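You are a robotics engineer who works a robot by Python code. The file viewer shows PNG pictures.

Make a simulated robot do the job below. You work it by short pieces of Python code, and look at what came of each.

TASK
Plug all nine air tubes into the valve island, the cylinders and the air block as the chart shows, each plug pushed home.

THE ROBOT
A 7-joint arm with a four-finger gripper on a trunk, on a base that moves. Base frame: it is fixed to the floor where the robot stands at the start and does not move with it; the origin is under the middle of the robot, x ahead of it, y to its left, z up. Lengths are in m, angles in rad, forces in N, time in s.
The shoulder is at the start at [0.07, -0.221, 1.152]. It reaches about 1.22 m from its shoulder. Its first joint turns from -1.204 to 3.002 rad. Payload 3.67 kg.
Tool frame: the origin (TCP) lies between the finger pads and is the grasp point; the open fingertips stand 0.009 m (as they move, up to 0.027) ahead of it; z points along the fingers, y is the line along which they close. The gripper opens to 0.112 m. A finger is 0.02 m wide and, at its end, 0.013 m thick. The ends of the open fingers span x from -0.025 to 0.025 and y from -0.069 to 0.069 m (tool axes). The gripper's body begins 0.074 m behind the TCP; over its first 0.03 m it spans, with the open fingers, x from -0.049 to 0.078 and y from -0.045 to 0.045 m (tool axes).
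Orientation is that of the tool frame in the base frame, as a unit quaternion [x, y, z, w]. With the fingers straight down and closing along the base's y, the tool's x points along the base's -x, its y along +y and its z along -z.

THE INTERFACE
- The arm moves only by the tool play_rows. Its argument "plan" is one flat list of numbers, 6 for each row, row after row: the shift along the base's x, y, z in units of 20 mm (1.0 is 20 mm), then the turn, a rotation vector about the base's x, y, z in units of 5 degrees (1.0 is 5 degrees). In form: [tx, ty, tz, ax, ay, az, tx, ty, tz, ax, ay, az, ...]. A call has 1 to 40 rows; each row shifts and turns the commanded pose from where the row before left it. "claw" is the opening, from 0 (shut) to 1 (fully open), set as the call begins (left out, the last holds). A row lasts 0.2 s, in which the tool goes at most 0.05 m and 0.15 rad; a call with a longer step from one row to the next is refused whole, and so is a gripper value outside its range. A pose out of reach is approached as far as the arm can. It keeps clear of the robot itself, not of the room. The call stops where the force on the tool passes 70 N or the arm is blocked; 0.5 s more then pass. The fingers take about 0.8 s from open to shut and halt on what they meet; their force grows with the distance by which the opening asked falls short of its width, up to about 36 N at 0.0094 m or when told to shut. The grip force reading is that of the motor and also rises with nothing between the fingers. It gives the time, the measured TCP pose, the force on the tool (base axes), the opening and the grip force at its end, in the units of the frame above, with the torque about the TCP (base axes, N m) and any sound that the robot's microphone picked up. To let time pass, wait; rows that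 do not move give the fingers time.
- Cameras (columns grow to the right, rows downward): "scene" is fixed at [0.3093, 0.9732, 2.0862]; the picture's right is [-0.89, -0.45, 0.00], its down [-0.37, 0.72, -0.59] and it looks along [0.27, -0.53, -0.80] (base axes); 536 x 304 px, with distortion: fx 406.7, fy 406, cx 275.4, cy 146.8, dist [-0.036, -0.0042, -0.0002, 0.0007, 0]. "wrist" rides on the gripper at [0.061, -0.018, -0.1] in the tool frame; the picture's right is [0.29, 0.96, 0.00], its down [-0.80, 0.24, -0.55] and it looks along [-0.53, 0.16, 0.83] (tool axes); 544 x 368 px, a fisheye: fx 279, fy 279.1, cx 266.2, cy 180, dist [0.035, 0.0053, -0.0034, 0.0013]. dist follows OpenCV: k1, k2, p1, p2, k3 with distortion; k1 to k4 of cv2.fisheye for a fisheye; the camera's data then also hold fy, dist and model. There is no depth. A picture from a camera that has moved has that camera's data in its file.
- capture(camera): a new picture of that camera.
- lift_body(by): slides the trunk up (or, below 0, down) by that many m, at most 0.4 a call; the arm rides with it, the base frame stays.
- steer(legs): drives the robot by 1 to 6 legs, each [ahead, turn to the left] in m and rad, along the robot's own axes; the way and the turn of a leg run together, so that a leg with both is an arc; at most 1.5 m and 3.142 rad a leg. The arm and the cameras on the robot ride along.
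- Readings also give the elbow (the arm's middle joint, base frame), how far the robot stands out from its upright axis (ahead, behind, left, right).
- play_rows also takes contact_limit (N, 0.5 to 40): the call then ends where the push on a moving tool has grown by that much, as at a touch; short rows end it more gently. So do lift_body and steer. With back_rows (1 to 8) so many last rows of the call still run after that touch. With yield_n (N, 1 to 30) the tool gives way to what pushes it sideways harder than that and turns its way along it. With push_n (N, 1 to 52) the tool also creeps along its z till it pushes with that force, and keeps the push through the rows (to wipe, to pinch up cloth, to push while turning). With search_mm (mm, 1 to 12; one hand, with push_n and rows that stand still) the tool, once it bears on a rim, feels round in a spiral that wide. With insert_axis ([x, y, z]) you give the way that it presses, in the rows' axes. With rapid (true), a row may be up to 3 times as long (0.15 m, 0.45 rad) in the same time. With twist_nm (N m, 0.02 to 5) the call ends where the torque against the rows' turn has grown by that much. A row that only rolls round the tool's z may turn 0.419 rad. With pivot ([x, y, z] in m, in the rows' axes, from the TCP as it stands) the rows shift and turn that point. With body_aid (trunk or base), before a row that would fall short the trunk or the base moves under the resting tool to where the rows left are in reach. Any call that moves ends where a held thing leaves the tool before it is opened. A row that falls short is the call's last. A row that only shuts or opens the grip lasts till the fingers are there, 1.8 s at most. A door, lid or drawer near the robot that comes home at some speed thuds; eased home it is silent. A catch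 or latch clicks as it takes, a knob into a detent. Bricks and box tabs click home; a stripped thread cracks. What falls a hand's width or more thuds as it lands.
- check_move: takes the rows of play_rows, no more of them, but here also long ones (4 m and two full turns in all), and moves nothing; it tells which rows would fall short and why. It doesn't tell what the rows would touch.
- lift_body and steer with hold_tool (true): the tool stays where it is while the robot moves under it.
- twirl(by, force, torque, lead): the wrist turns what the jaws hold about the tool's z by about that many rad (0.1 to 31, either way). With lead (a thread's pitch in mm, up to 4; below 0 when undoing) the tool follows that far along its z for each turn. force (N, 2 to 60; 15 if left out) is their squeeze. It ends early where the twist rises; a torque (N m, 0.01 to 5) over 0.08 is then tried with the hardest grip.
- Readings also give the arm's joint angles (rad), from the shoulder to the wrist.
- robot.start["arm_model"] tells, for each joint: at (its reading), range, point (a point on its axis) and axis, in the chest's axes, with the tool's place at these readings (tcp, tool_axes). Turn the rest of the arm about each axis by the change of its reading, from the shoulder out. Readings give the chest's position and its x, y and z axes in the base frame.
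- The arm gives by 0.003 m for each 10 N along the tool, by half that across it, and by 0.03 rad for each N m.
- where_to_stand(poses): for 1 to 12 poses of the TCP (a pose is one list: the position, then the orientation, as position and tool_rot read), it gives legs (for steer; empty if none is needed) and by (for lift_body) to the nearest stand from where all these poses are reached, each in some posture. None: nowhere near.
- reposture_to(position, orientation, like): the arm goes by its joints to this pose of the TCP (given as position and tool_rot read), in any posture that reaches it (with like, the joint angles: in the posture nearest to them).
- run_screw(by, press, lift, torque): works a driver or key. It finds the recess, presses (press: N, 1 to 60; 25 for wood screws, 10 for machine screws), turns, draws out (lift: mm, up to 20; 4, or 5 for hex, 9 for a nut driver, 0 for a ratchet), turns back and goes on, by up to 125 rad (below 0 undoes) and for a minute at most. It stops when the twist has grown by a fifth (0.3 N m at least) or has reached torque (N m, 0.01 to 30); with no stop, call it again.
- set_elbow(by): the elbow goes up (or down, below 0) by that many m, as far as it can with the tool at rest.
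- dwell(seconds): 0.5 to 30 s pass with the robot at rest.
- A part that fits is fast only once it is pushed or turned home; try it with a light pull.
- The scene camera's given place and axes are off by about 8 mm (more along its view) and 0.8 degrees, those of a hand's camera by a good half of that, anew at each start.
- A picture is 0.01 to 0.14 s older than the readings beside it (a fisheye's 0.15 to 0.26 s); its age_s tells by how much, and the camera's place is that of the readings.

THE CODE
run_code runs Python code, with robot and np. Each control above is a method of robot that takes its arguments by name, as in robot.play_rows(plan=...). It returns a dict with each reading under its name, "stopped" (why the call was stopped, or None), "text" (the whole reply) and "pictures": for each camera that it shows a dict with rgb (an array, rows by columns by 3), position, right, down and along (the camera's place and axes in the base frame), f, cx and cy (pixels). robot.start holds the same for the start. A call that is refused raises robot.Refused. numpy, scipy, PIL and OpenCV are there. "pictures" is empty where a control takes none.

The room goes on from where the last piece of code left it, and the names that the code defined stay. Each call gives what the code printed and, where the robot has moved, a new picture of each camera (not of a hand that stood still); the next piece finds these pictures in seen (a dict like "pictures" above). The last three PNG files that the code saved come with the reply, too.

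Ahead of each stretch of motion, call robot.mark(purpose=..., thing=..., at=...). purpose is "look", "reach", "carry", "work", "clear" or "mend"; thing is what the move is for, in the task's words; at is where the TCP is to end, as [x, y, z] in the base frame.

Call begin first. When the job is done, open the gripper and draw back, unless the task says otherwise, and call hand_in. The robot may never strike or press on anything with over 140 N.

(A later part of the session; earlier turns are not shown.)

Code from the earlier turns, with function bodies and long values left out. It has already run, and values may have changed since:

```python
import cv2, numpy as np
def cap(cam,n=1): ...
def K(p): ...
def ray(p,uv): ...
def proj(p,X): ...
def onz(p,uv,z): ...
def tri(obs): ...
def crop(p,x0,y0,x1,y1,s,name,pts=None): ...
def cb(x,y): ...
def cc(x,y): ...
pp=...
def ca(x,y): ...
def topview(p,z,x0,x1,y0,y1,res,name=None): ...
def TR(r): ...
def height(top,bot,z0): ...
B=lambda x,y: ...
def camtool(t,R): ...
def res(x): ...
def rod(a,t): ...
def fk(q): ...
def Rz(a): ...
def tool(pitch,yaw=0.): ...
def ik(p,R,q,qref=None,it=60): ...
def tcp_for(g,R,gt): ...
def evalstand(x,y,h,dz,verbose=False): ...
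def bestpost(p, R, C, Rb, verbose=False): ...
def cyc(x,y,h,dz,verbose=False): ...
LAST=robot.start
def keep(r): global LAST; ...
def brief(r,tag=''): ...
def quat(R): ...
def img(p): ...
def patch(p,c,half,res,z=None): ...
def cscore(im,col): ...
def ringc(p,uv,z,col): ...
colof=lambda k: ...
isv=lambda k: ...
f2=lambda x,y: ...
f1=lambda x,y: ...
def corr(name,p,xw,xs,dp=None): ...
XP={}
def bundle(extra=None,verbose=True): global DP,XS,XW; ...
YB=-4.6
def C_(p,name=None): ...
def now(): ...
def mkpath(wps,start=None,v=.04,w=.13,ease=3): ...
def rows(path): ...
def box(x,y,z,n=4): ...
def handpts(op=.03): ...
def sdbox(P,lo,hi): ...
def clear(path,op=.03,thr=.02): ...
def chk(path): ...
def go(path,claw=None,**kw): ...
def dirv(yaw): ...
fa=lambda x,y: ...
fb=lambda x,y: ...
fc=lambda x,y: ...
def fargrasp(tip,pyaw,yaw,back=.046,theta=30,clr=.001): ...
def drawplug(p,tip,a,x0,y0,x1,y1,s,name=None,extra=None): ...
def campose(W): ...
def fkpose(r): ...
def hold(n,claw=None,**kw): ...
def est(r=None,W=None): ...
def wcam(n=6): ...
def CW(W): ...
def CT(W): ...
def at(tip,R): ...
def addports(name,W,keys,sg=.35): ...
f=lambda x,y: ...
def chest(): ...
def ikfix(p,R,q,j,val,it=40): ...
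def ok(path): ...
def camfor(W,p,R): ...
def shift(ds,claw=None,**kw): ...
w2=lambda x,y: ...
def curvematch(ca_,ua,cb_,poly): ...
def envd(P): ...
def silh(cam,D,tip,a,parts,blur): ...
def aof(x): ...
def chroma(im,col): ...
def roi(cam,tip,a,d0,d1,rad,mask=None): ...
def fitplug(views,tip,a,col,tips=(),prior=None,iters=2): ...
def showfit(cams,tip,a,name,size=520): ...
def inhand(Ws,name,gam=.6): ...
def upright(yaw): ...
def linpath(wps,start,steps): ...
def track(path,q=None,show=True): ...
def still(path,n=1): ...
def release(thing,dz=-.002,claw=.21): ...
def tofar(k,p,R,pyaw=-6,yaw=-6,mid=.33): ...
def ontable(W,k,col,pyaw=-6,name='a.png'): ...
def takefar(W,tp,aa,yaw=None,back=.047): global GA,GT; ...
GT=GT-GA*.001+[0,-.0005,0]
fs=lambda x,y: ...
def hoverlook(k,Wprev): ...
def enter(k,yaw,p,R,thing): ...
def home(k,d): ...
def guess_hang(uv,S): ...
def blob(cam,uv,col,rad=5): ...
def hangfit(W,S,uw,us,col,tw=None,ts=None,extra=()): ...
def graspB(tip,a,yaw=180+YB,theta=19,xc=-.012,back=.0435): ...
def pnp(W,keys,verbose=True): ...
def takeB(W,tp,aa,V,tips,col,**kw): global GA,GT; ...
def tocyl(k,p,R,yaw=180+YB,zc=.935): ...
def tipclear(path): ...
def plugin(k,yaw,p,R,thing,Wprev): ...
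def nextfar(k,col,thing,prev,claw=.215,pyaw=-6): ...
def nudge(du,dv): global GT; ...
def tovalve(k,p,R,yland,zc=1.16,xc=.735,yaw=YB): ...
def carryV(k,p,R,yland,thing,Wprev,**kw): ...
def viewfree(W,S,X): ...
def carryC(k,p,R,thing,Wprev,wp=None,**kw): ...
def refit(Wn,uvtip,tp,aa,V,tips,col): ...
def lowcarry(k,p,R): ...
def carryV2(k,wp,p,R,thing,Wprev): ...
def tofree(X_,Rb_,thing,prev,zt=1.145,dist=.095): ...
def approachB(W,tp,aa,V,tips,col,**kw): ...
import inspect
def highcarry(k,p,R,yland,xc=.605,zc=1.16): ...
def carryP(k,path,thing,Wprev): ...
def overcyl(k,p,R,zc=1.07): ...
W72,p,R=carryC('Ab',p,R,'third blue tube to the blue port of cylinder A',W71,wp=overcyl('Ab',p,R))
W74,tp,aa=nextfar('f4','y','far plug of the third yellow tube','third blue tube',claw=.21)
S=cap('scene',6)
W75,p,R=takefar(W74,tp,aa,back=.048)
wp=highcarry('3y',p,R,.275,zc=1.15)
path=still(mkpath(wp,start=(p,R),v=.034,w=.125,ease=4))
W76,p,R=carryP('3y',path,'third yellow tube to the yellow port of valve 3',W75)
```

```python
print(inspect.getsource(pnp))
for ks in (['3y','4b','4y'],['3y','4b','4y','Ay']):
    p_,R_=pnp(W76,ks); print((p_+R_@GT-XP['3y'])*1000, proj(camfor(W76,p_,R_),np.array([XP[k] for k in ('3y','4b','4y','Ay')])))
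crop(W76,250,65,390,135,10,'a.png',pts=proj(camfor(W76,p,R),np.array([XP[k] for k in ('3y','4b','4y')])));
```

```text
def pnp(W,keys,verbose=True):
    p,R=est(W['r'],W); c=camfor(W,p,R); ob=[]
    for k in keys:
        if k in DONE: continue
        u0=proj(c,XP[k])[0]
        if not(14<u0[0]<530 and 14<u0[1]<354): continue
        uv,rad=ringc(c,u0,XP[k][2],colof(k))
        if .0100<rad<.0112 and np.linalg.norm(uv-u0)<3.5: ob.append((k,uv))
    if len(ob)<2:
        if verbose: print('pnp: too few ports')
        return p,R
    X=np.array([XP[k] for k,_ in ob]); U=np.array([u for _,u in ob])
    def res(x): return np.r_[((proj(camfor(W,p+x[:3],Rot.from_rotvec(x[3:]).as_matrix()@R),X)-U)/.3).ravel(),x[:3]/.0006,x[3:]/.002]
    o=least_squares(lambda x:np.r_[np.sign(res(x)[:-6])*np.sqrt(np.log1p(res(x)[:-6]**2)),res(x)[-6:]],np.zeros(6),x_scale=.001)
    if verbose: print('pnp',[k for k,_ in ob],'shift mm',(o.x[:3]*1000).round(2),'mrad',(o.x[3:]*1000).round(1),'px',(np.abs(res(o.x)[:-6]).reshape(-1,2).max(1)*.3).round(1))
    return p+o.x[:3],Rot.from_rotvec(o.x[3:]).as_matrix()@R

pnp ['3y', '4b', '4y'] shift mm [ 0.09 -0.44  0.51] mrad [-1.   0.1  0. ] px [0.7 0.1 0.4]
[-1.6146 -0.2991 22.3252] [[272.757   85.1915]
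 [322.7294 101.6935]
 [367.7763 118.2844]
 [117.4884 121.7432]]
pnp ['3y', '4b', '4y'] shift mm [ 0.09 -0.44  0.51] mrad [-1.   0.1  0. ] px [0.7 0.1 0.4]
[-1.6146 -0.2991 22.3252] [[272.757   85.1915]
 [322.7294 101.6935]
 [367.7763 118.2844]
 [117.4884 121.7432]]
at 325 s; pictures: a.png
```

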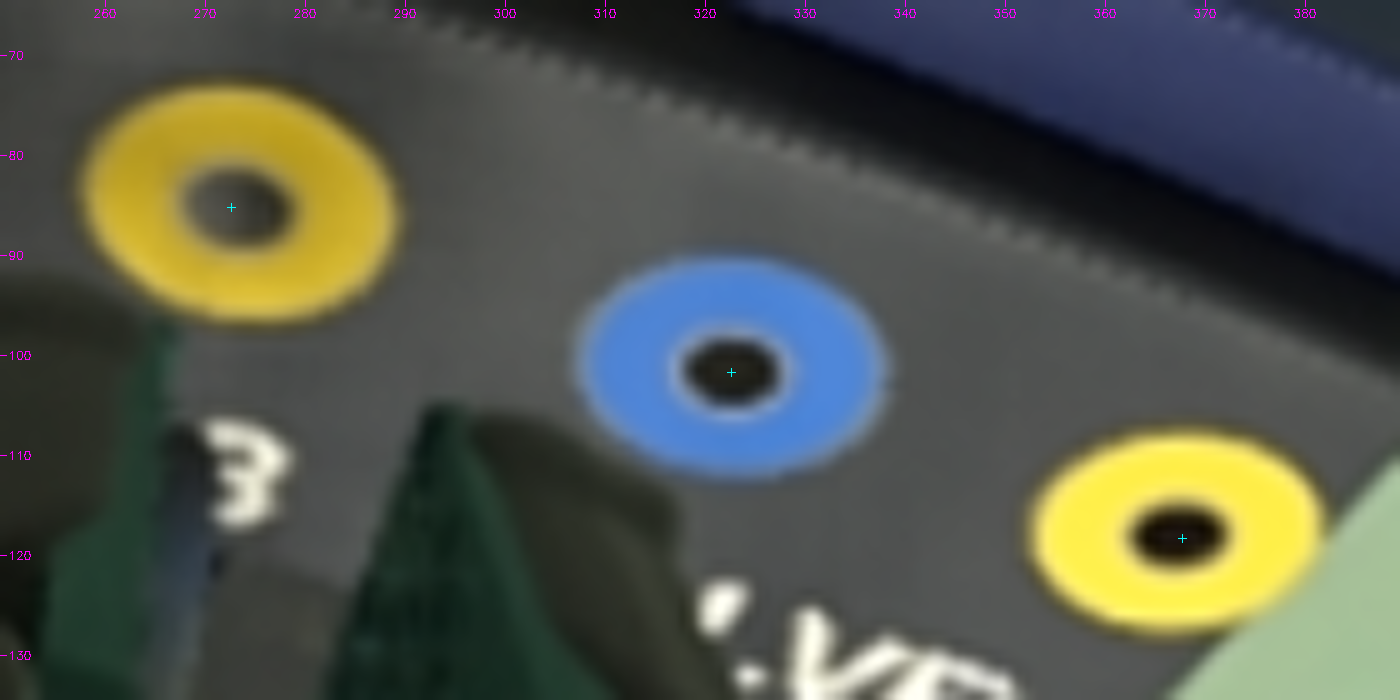

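```python
nudge(-.9,-.1)
snap,W77,p,R=plugin('3y',YB,p,R,'third yellow plug into the yellow port of valve 3',W76)
S=cap('scene',6); crop(S,180,140,340,260,7,'b.png');
```

```text
GT [ 0.0053 -0.0005  0.0652]
 t 326.9 p [0.7927, 0.3809, 0.9475] F [-1.4, 2.9, 4.1] T [0.17, 0.19, -0.06] op 0.0135 gf 35.4 q [1.4  0.32 1.42 1.26 1.88 1.66 0.88] stop None
    ["joints allow a turn about the tool's z of: [2.443, -3.84]"]
    err mm [-0.1  0.8  1. ] mrad [ 1.  8. -1.]
tip [ -0.7088   0.2847 -10.0431]
 t 328.7 p [0.7935, 0.38, 0.9284] F [-5.7, 0.9, 21.4] T [0.1, 0.65, -0.05] op 0.0135 gf 35.7 q [1.38 0.31 1.41 1.22 1.88 1.66 0.85] stop None
    ["joints allow a turn about the tool's z of: [2.618, -3.84]", 'heard: snap']
SNAP tip [ -0.2462   0.4463 -29.1291] corner [36.3457 -2.9629 -6.2634]
 t 329.6 p [0.7924, 0.3813, 0.929] F [-1.6, 3.6, -9.4] T [0.15, -0.2, -0.06] op 0.0135 gf 35.6 q [1.39 0.32 1.41 1.25 1.87 1.64 0.87] stop None
    ['mean force: [-0.93, 4.11, -9.21]', "joints allow a turn about the tool's z of: [2.618, -3.84]"]
pulled: tip [ -0.3866   0.1759 -28.6558]
at 330 s; pictures: scene, wrist, a.png, b.png
```

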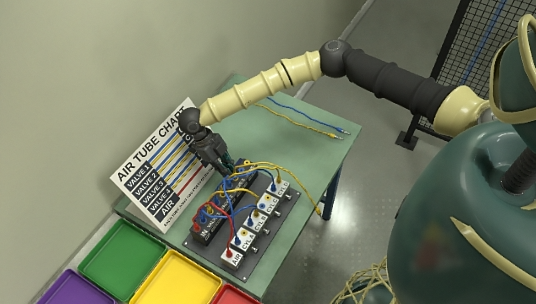

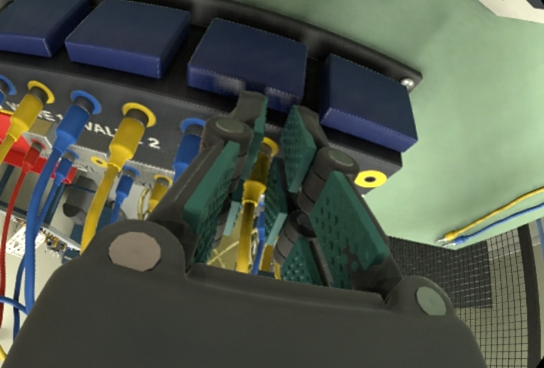

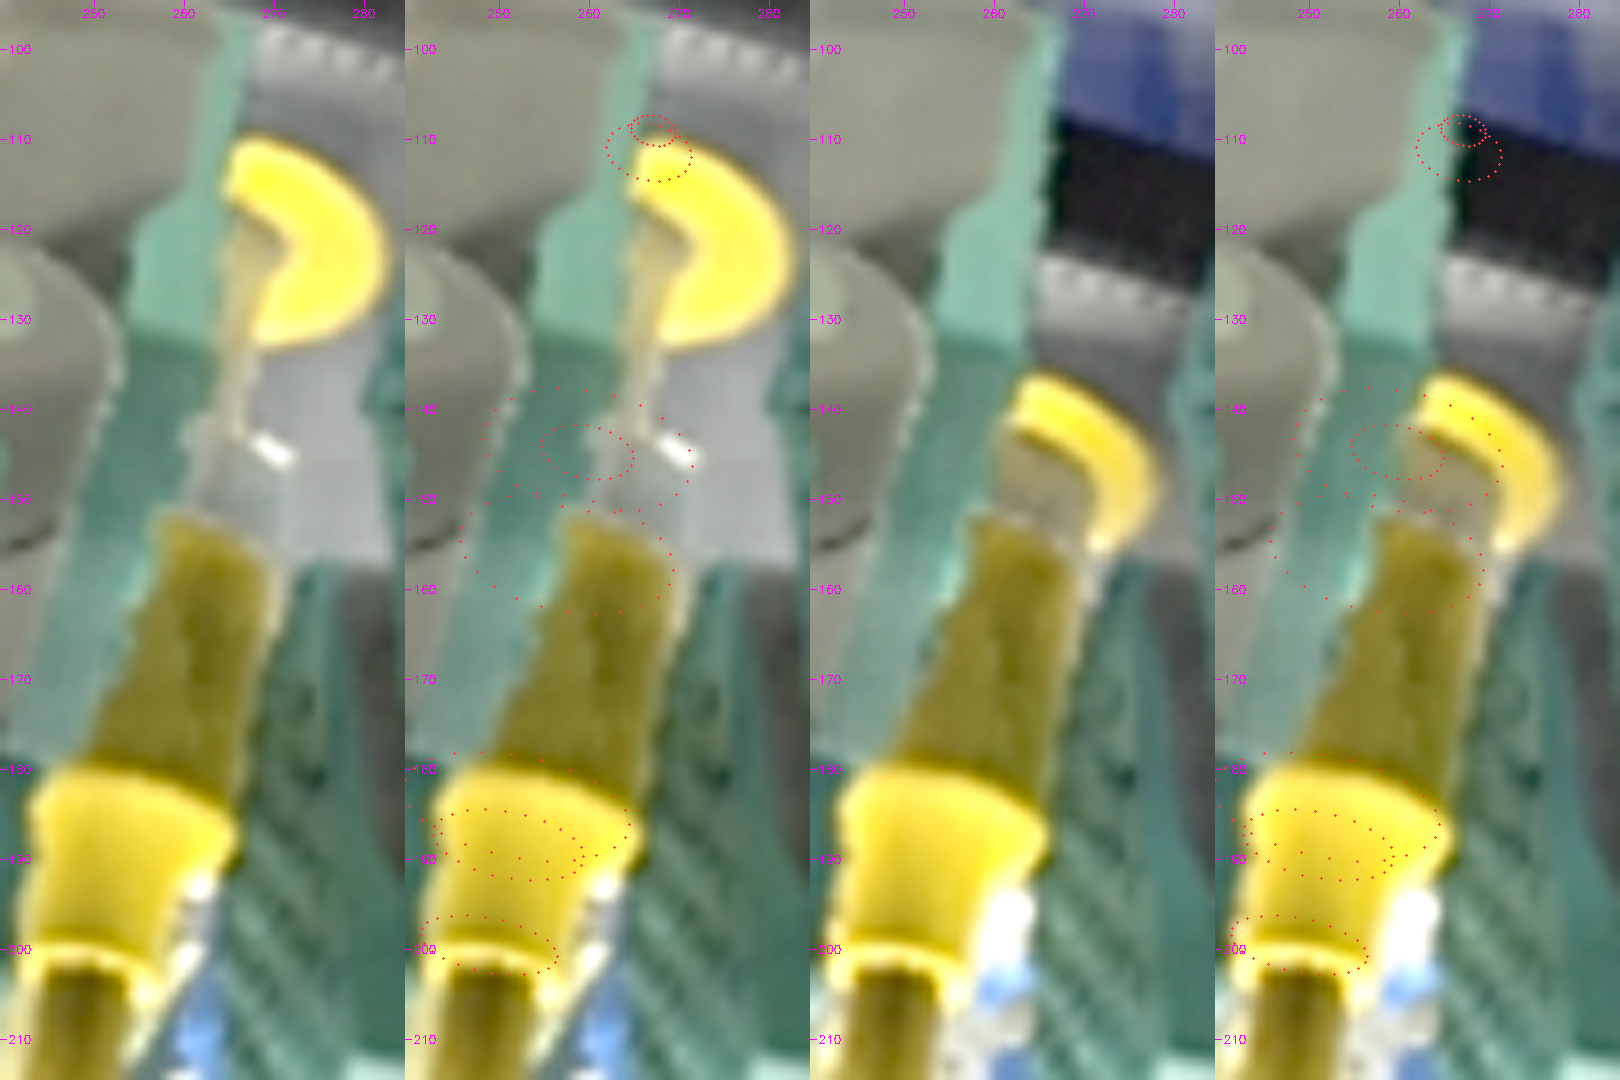

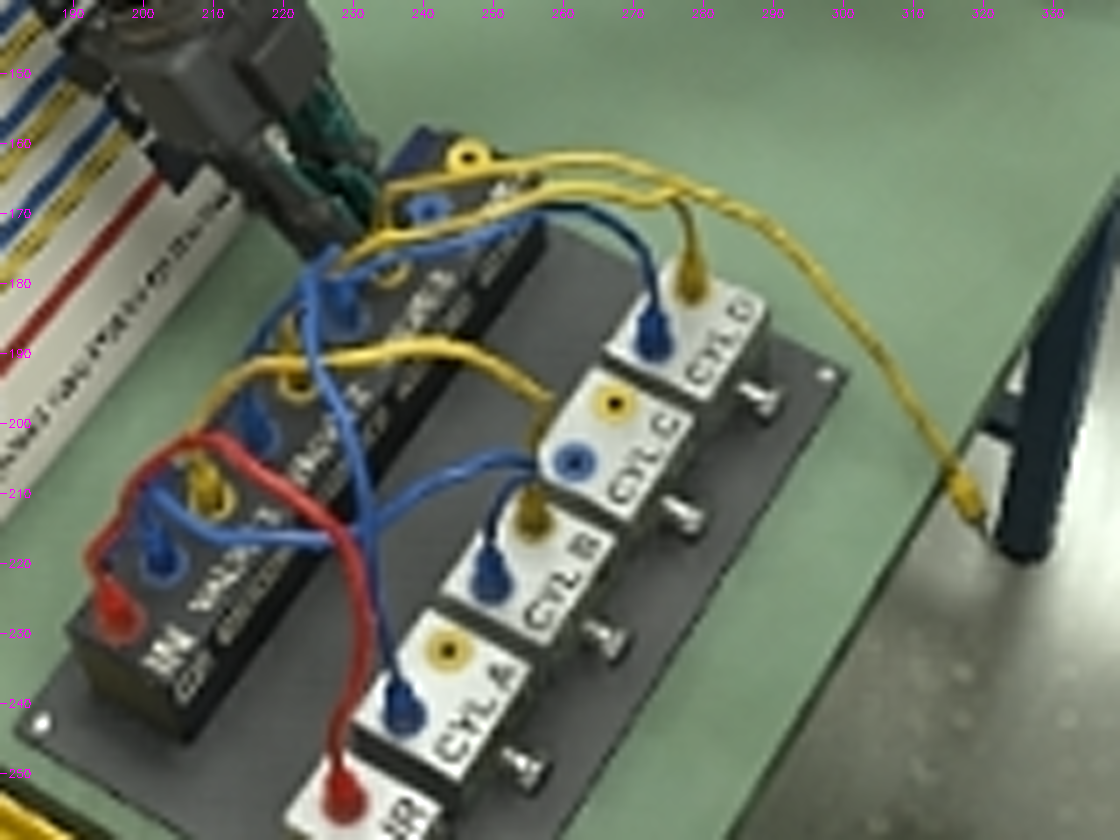

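```python
uv=blob(S,(317.5,210),'y',4); X_=guess_hang(uv,S); print(uv,X_)
W78,S78=tofree(X_+[0,-.002,0],tool(79,180+YB),'free plug of the third yellow tube','third yellow plug in valve 3')
```

```text
[317.2101 209.6798] [0.476 0.328 0.806]
 t 330.3 p [0.7942, 0.3789, 0.9308] F [1.1, 0.1, -0.2] T [0.0, -0.02, -0.03] op 0.0224 gf 0.1 q [1.39 0.32 1.41 1.24 1.88 1.65 0.87] stop None
    ["joints allow a turn about the tool's z of: [2.618, -3.84]"]
rows 30 {('tips', 'valve'): (0.0067, 0), ('tips', 'sol'): (0.0076, 0)}
q min [ 1.34  0.29  1.34  1.17  1.38  1.4  -1.68] max [1.63 0.8  1.56 2.34 1.9  1.77 0.85] end [ 1.34  0.77  1.34  2.26  1.38  1.4  -1.68]
 t 336.7 p [0.4882, 0.3247, 0.9277] F [-0.2, 0.2, -1.0] T [-0.06, 0.0, 0.0] op 0.0224 gf 0.1 q [ 1.39  0.76  1.28  2.26  1.39  1.36 -1.67] stop None
    ["joints allow a turn about the tool's z of: [4.712, -1.222]"]
    err mm [ 0.8 -0.4 -0.1] mrad [-4. -1. -2.]
[262 106] [317 209]
at 337 s; pictures: scene, wrist, a.png
```

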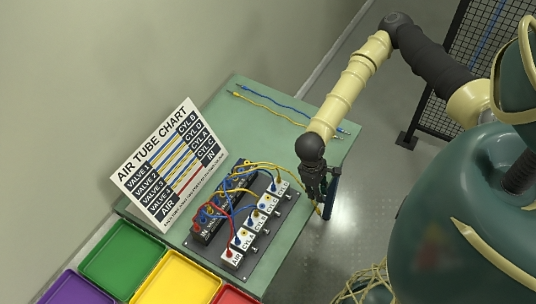

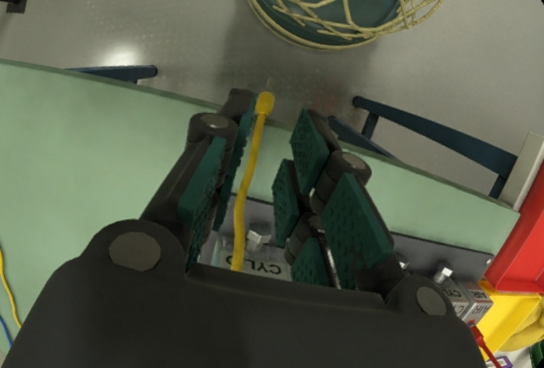

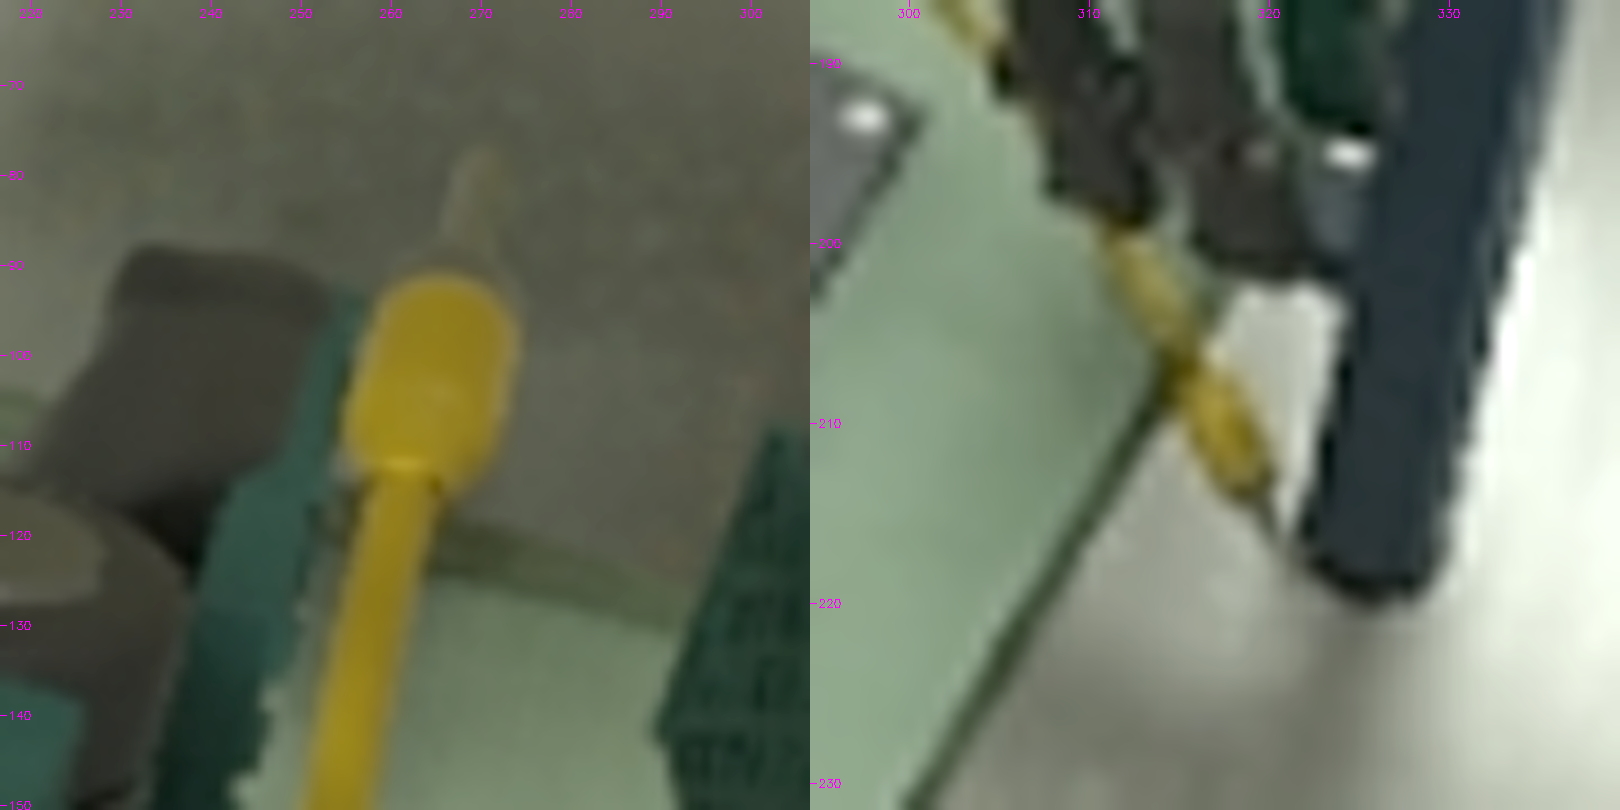

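```python
tp,aa,V,tips=hangfit(W78,S78,(264.5,101),(317.3,210),'y',(270.2,79.0),(321.5,218.3))
for KW in (dict(back=.0445,theta=19,xc=-.013),dict(back=.0445,theta=17,xc=-.016)):
    pg,Rg=graspB(tp,aa,**KW); print(pg,Rg[:,2]); clear(linpath([(pg,Rg)],(pg,Rg),[1]),op=.034,thr=.03)
```

```text
pnp: too few ports
mid [0.4759 0.3271 0.8028] [array([-0.0298,  0.2771]), array([0.0663, 0.0555])]
tipL [0.4542 0.3309 0.7621] [array([-0.0207,  0.7048]), array([0.1928, 0.0804])] 0.046260050586371275
tip [0.4534 0.3311 0.7626] a [-0.4693  0.0775 -0.8796] tilt 61.6 az 170.6 sd mm [0.2 0.1 0.8] deg [0.5 0.3]
[0.4657 0.3276 0.8302] [-0.1581  0.0503 -0.9861]
rows 1 {('tips', 'table'): (0.0005, 1), ('links', 'table'): (0.0195, 0)}
[0.4638 0.3277 0.8311] [-0.1923  0.0535 -0.9799]
rows 1 {('tips', 'table'): (0.0029, 1), ('links', 'table'): (0.0193, 0)}
at 337 s; pictures: a.png
```

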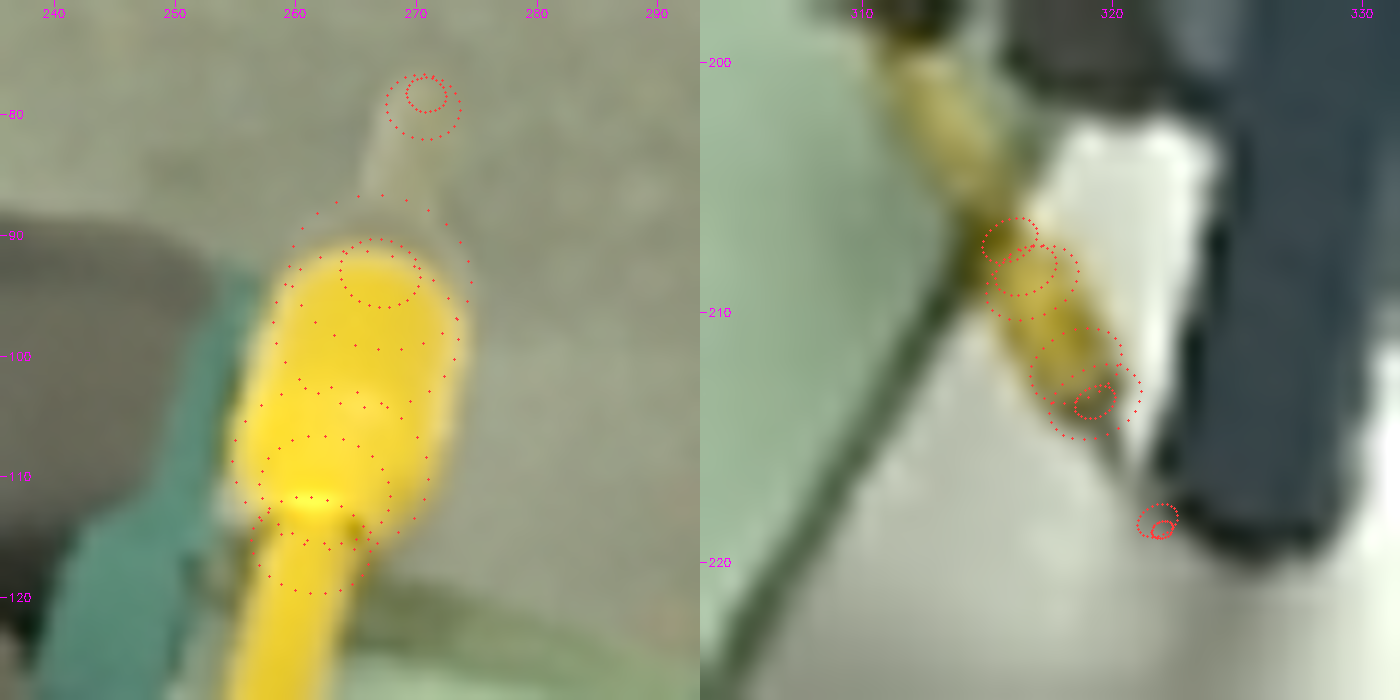

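```python
KW=dict(back=.0445,theta=17.5,xc=-.017)
W79,tp2,aa2=approachB(W78,tp,aa,V,tips,'y',**KW)
```

```text
rows 8 {('tips', 'table'): (0.0031, 8)}
 t 338.5 p [0.4638, 0.3278, 0.8444] F [0.3, -0.1, -0.3] T [-0.05, 0.02, 0.0] op 0.0341 gf 0.2 q [ 1.27  0.76  1.22  2.22  1.24  1.25 -1.66] stop None
    ["joints allow a turn about the tool's z of: [5.061, -1.396]"]
    err mm [-1.7  0.8  0.5] mrad [ 6.  1. -1.]
tip [0.4542 0.3311 0.7568] a [-0.4497  0.0734 -0.8902] tilt 62.9 az 170.7 sd mm [0.1 0.1 0.5] deg [0.4 0.2]
tip px [[261.6235 112.8008]]
at 339 s; pictures: scene, wrist, a.png
```

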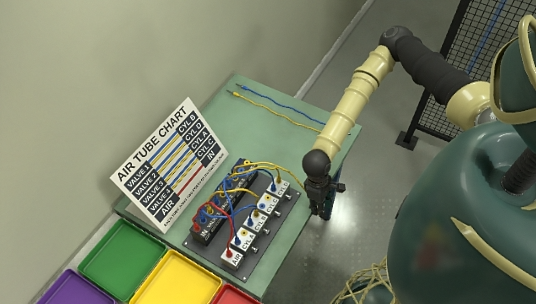

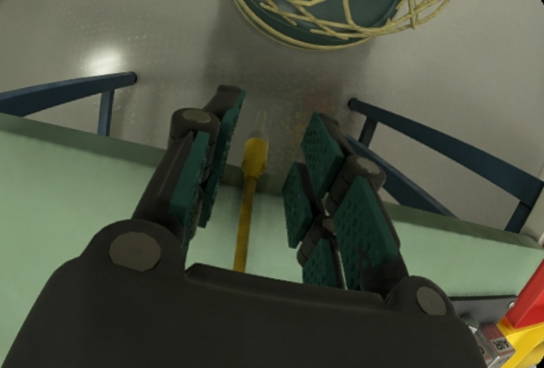

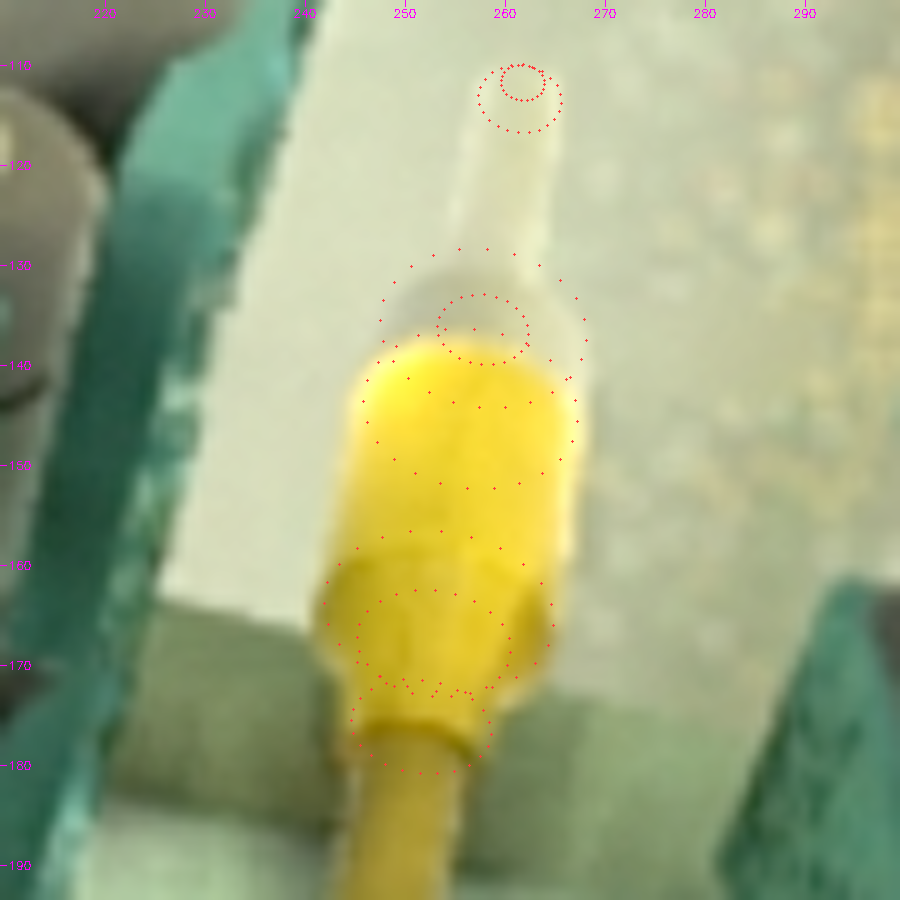

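```python
tp2,aa2=refit(W79,(261.5,112.8),tp2,aa2,V,tips,'y')
W80,p,R=takeB(W79,tp2,aa2,V,tips,'y',**KW); inhand([W79,W80],'c.png')
assert .012<LAST['opening']<.016
W81,p,R=carryC('Ay',p,R,'third yellow tube to the yellow port of cylinder A',W80,wp=overcyl('Ay',p,R)); print(LAST['elbow'])
```

```text
tip [0.4543 0.331  0.7567] a [-0.4481  0.0723 -0.8911] tilt 63.0 az 170.8 sd mm [0.1 0.1 0.5] deg [0.2 0.1]
rows 3 {('tips', 'table'): (0.0035, 0)}
 t 339.6 p [0.4613, 0.3275, 0.8275] F [-0.7, 0.1, 0.2] T [0.01, 0.0, 0.0] op 0.0341 gf 0.1 q [ 1.24  0.76  1.21  2.22  1.18  1.25 -1.64] stop None
    ["joints allow a turn about the tool's z of: [5.061, -4.538]"]
    err mm [-0.5 -0.6 -0.2] mrad [ 2.  3. -0.]
 t 340.4 p [0.4614, 0.3271, 0.8273] F [0.3, 0.4, 0.3] T [-0.01, -0.03, -0.04] op 0.0143 gf 35.7 q [ 1.24  0.76  1.21  2.22  1.18  1.25 -1.64] stop None
    ['mean force: [0.29, 0.1, -0.36]', "joints allow a turn about the tool's z of: [5.061, -4.538]"]
tip [-0.0034 -0.0002  0.0702] a [0.2952 0.0008 0.9554] tilt -72.8 az 0.1 sd mm [0.1 0.1 0.2] deg [0.2 0.2]
before close [-0.0045  0.0001  0.0691] [ 0.297  -0.0006  0.9549] -> [-0.0034 -0.0002  0.0702] [0.2952 0.0008 0.9554]
rows 25 {('tips', 'table'): (0.0044, 0)}
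tip clearance {'table': 0.019, 'cyl': 0.02}
q min [ 1.25  0.27  1.21  2.04  1.05  1.26 -1.63] max [ 1.66  0.79  1.51  2.41  1.45  1.55 -1.29] end [ 1.48  0.27  1.29  2.04  1.05  1.41 -1.32]
 t 345.6 p [0.6215, 0.5436, 0.9649] F [-0.3, 0.6, 0.2] T [-0.01, -0.01, -0.02] op 0.0143 gf 35.6 q [ 1.49  0.26  1.28  2.05  1.05  1.41 -1.3 ] stop None
    ["joints allow a turn about the tool's z of: [4.887, -1.92]"]
    err mm [-2.1  1.5  0.5] mrad [ 1. -4. -3.]
pnp ['4b', '4y', 'Cb', 'Cy'] shift mm [-0.45 -0.51  0.28] mrad [-1.1  0.2 -0. ] px [0.1 0.1 0.1 0.1]
tip [-1.9999  0.3744 20.7898] [ 0.0047 -0.0018 -1.    ] tip px [[263.6474 120.0704]]
[0.578, 0.0819, 1.2959]
at 346 s; pictures: scene, wrist, c.png, a.png, b.png
```

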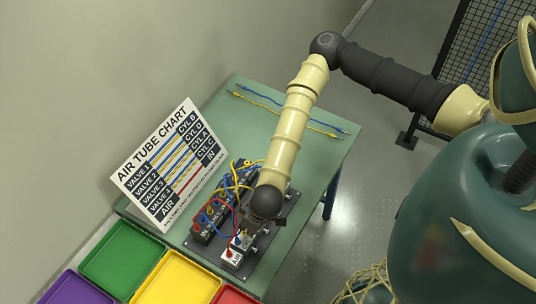

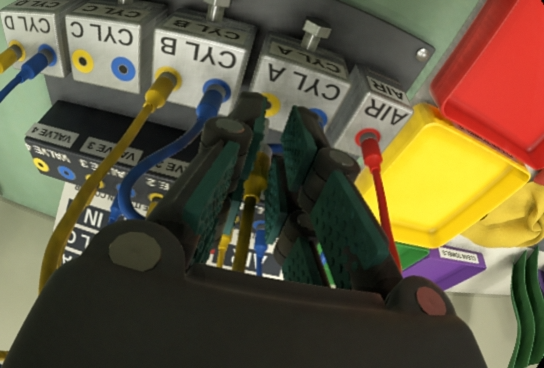

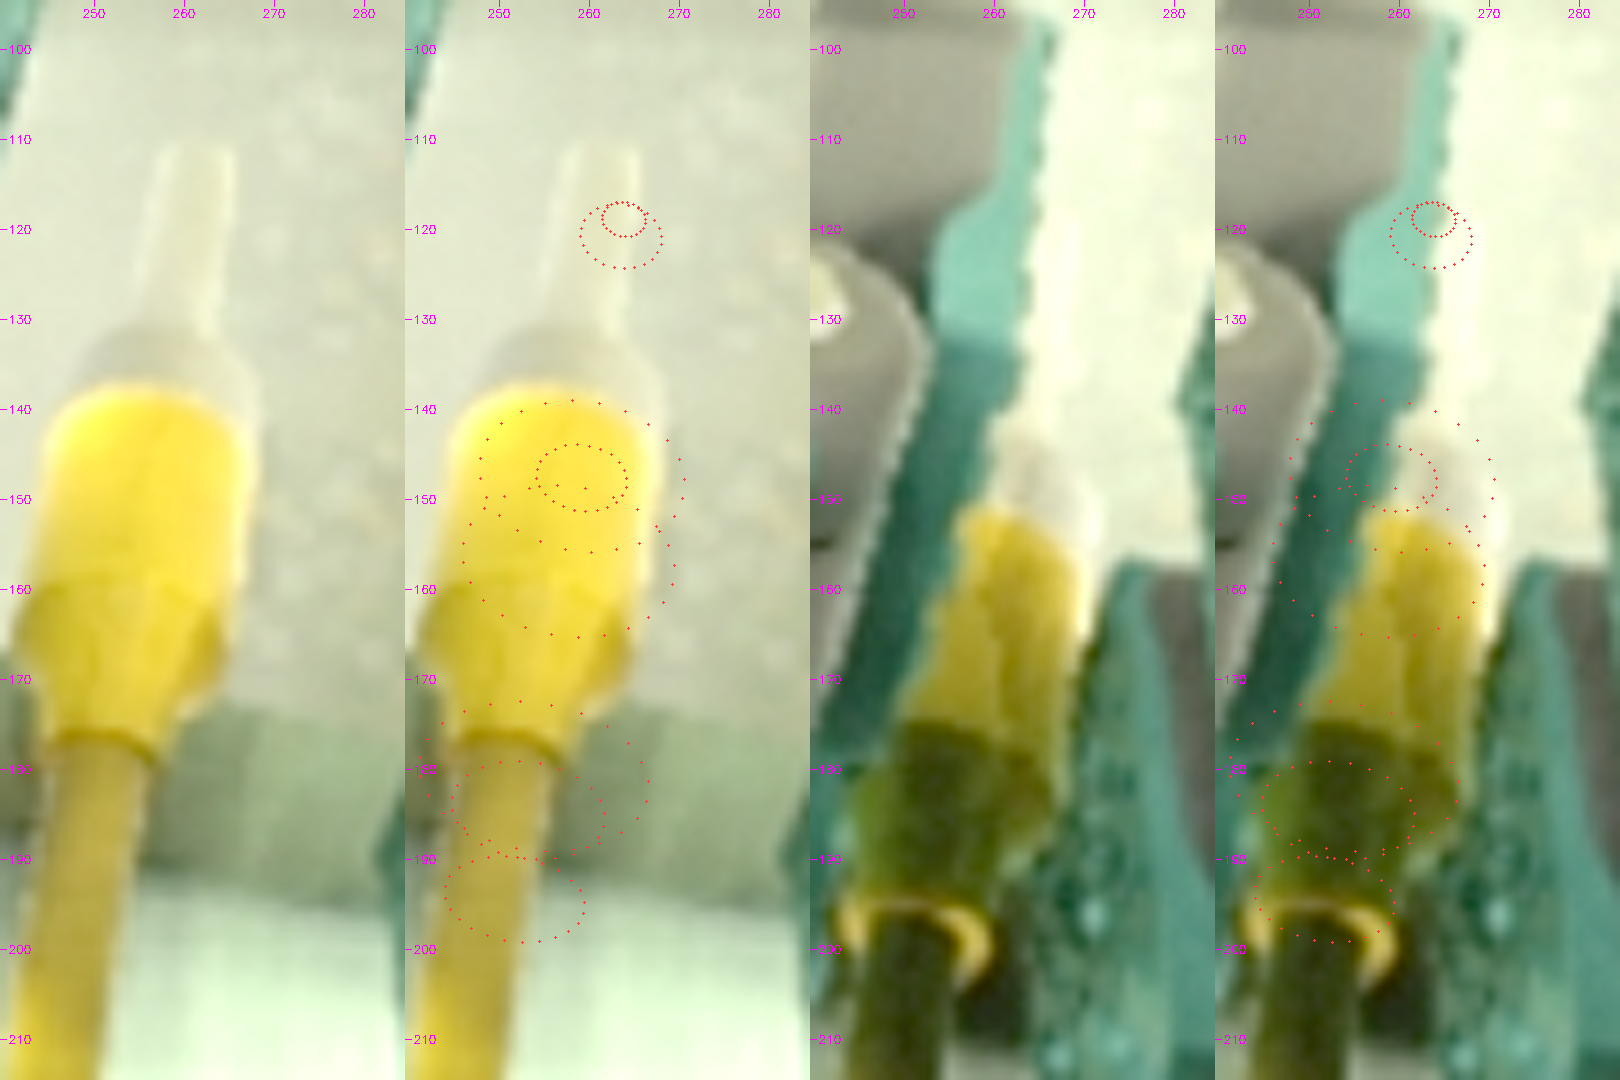

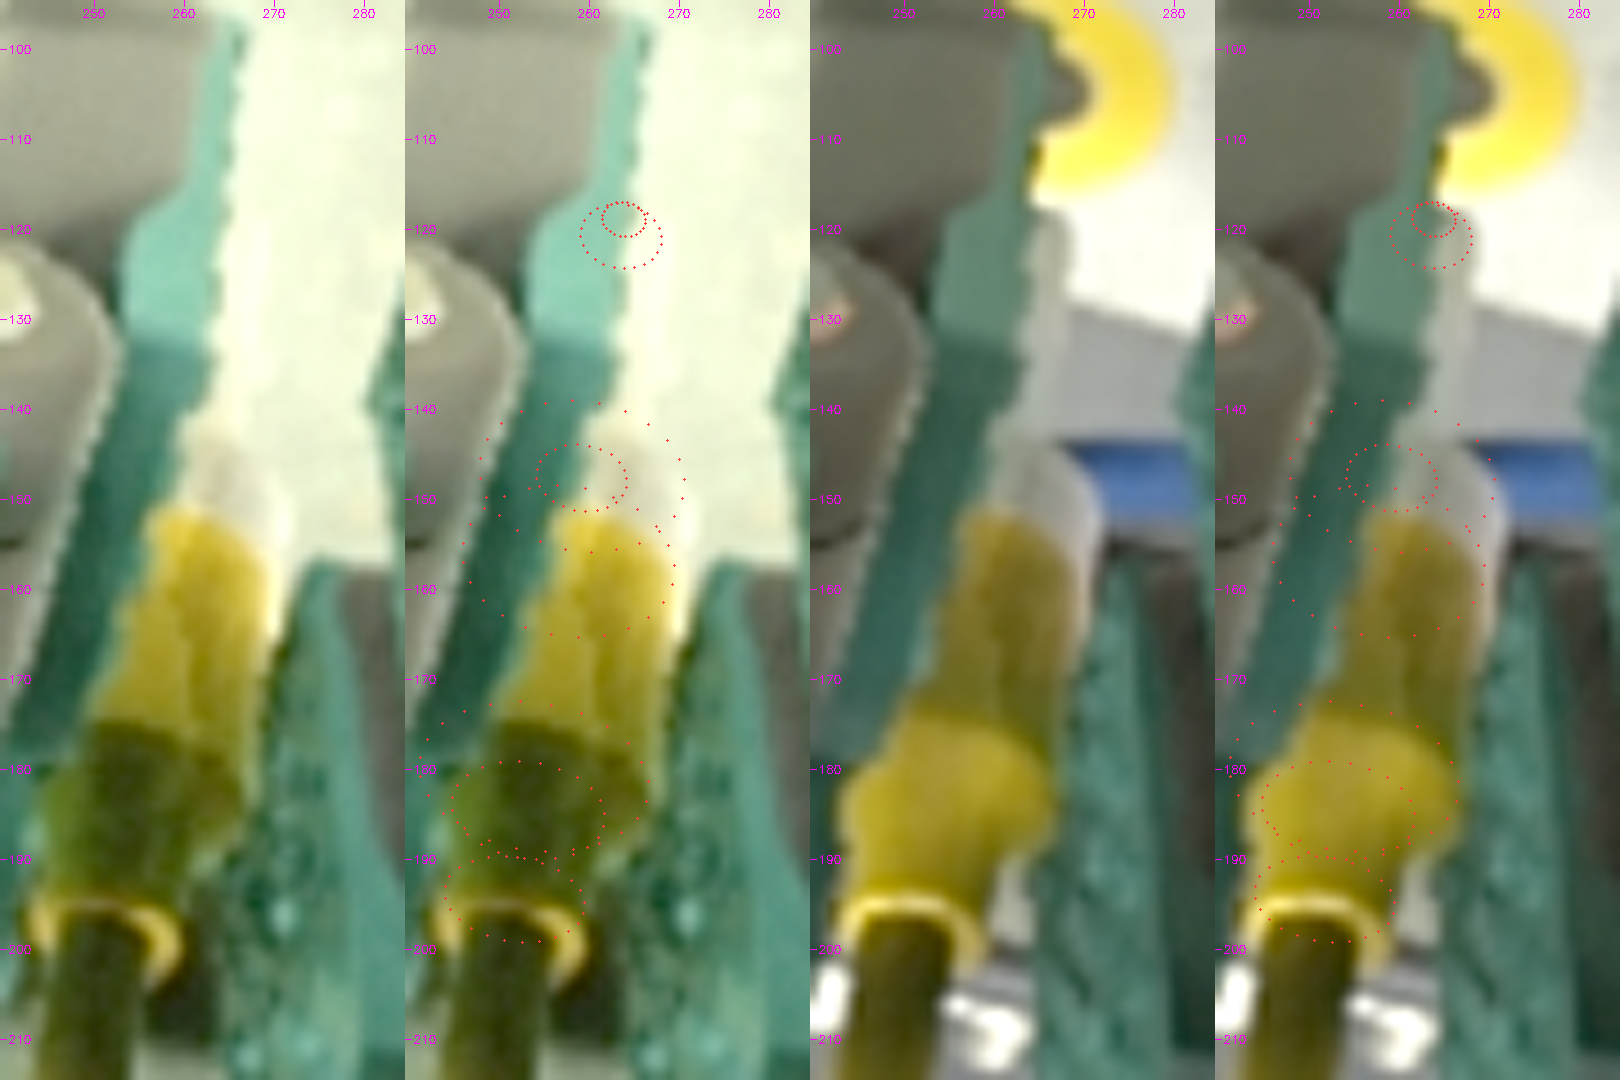

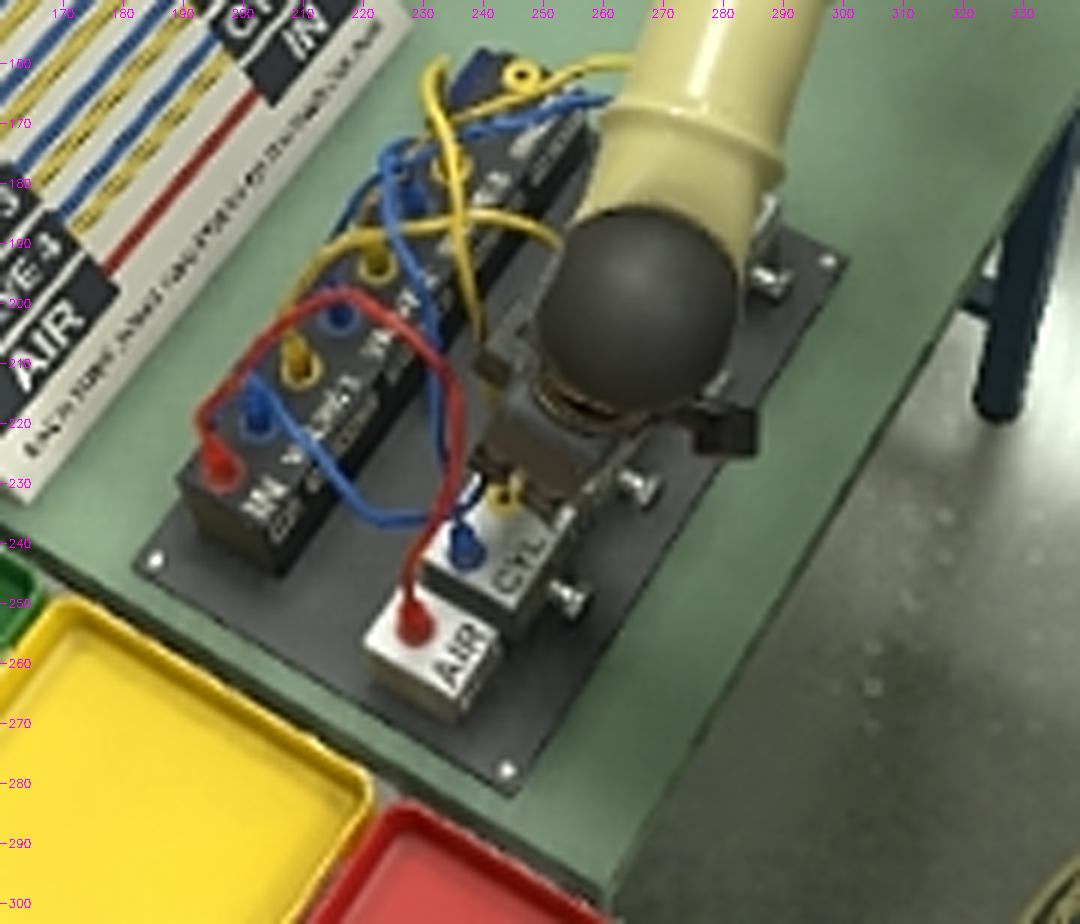

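```python
nudge(1.0,.3)
snap,W82,p,R=plugin('Ay',180+YB,p,R,'third yellow plug into the yellow port of cylinder A',W81)
```

```text
GT [-0.0034  0.0007  0.0701]
 t 347.4 p [0.6234, 0.5424, 0.9329] F [-0.6, 0.8, 2.4] T [0.09, -0.08, 0.01] op 0.0143 gf 35.7 q [ 1.46  0.26  1.25  2.02  1.02  1.38 -1.31] stop None
    ["joints allow a turn about the tool's z of: [5.061, -2.094]"]
    err mm [-0.1  1.  -0.4] mrad [1. 2. 1.]
tip [ 1.1924 -0.0954 -9.8233]
 t 349.2 p [0.6241, 0.5427, 0.9144] F [-0.4, -0.3, 14.4] T [0.01, -0.31, 0.0] op 0.0143 gf 35.5 q [ 1.42  0.25  1.23  2.    0.97  1.37 -1.3 ] stop None
    ["joints allow a turn about the tool's z of: [5.411, -2.094]", 'heard: snap']
SNAP tip [  1.3707   0.6568 -29.8822] corner [-38.8397   3.164    2.8587]
 t 350.1 p [0.624, 0.5423, 0.9142] F [-1.5, 1.4, -8.4] T [0.13, 0.16, 0.01] op 0.0143 gf 35.9 q [ 1.43  0.25  1.24  2.    0.99  1.36 -1.31] stop None
    ['mean force: [-1.75, 1.39, -6.95]', "joints allow a turn about the tool's z of: [5.236, -2.094]"]
pulled: tip [  1.274    0.199  -30.0525]
at 350 s; pictures: scene, wrist, a.png
```

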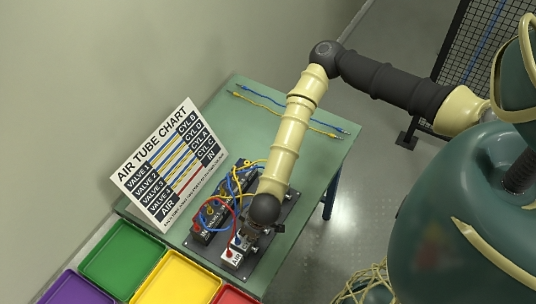

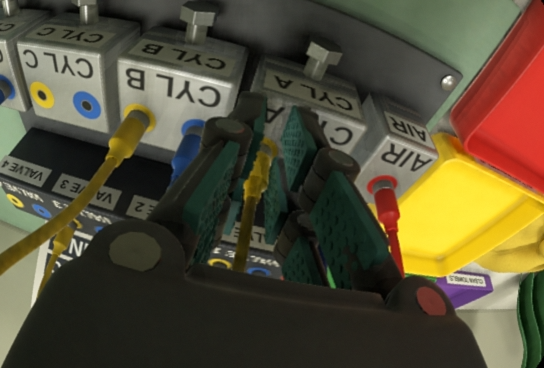

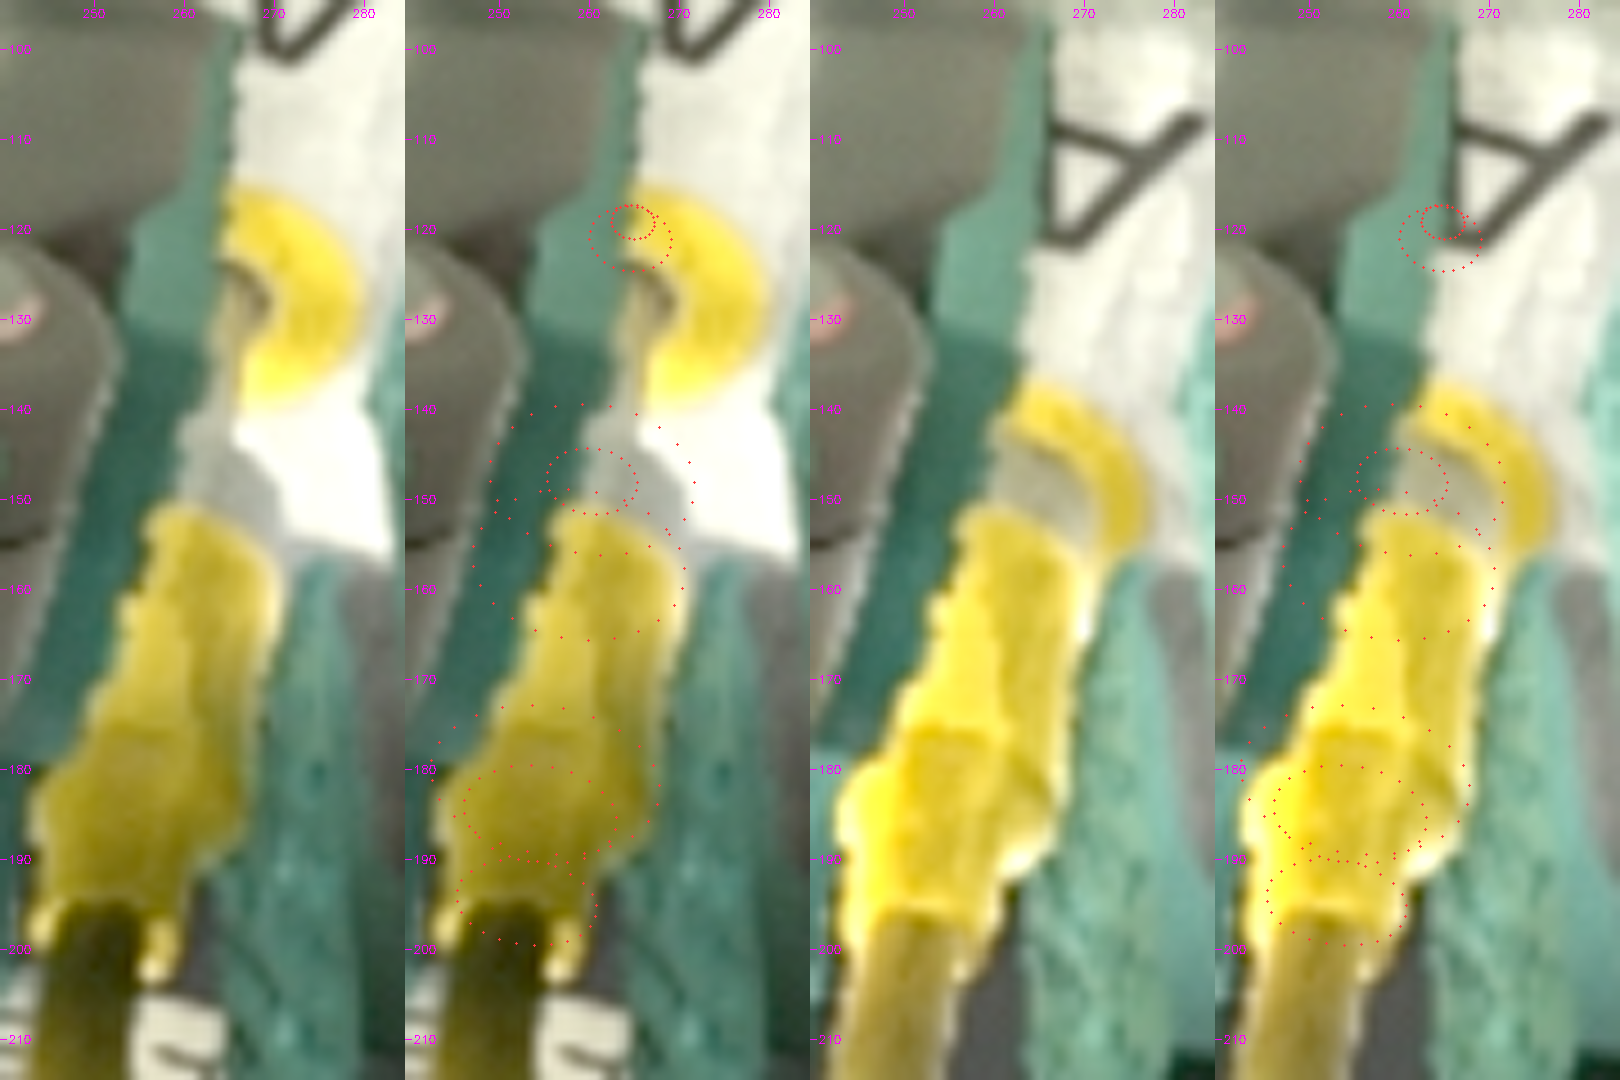

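```python
W83,tp,aa=nextfar('f2','b','far plug of the last blue tube','third yellow tube',claw=.21)
print(tp,aa); S=cap('scene',6); crop(S,160,140,340,304,6,'b.png');
```

```text
t 351.0 p [0.6253, 0.5421, 0.9158] F [0.7, 0.9, 0.5] T [0.0, -0.02, 0.05] op 0.0237 gf 0.0 q [ 1.43  0.25  1.24  2.    0.98  1.38 -1.31] stop None
    ["joints allow a turn about the tool's z of: [5.236, -2.094]"]
rows 35 {('tips', 'cyl'): (0.0049, 0)}
q min [ 0.98  0.25  1.25  1.34  0.18  0.45 -1.3 ] max [1.51 1.38 1.76 2.29 1.51 1.52 1.28] end [0.98 0.88 1.76 1.34 0.18 0.45 1.28]
 t 358.5 p [0.9596, -0.0648, 0.8679] F [1.4, 0.1, -0.7] T [-0.03, -0.01, -0.02] op 0.0237 gf 0.1 q [0.97 0.88 1.76 1.34 0.16 0.45 1.29] stop None
    ["joints allow a turn about the tool's z of: [2.443, -6.283]"]
    err mm [-0.5 -0.5 -1.6] mrad [ 2. -7. -3.]
tip [ 1.0208 -0.0708  0.8259] a [ 0.9957 -0.093   0.0002] tilt -0.0 az 354.7 sd mm [0.1 0.1 0.1] deg [0.1 0.2]
moved [-1.5678  0.0454 -0.279 ]
[ 1.0208 -0.0708  0.8259] [ 0.9957 -0.093   0.0002]
at 359 s; pictures: scene, wrist, a.png, b.png
```

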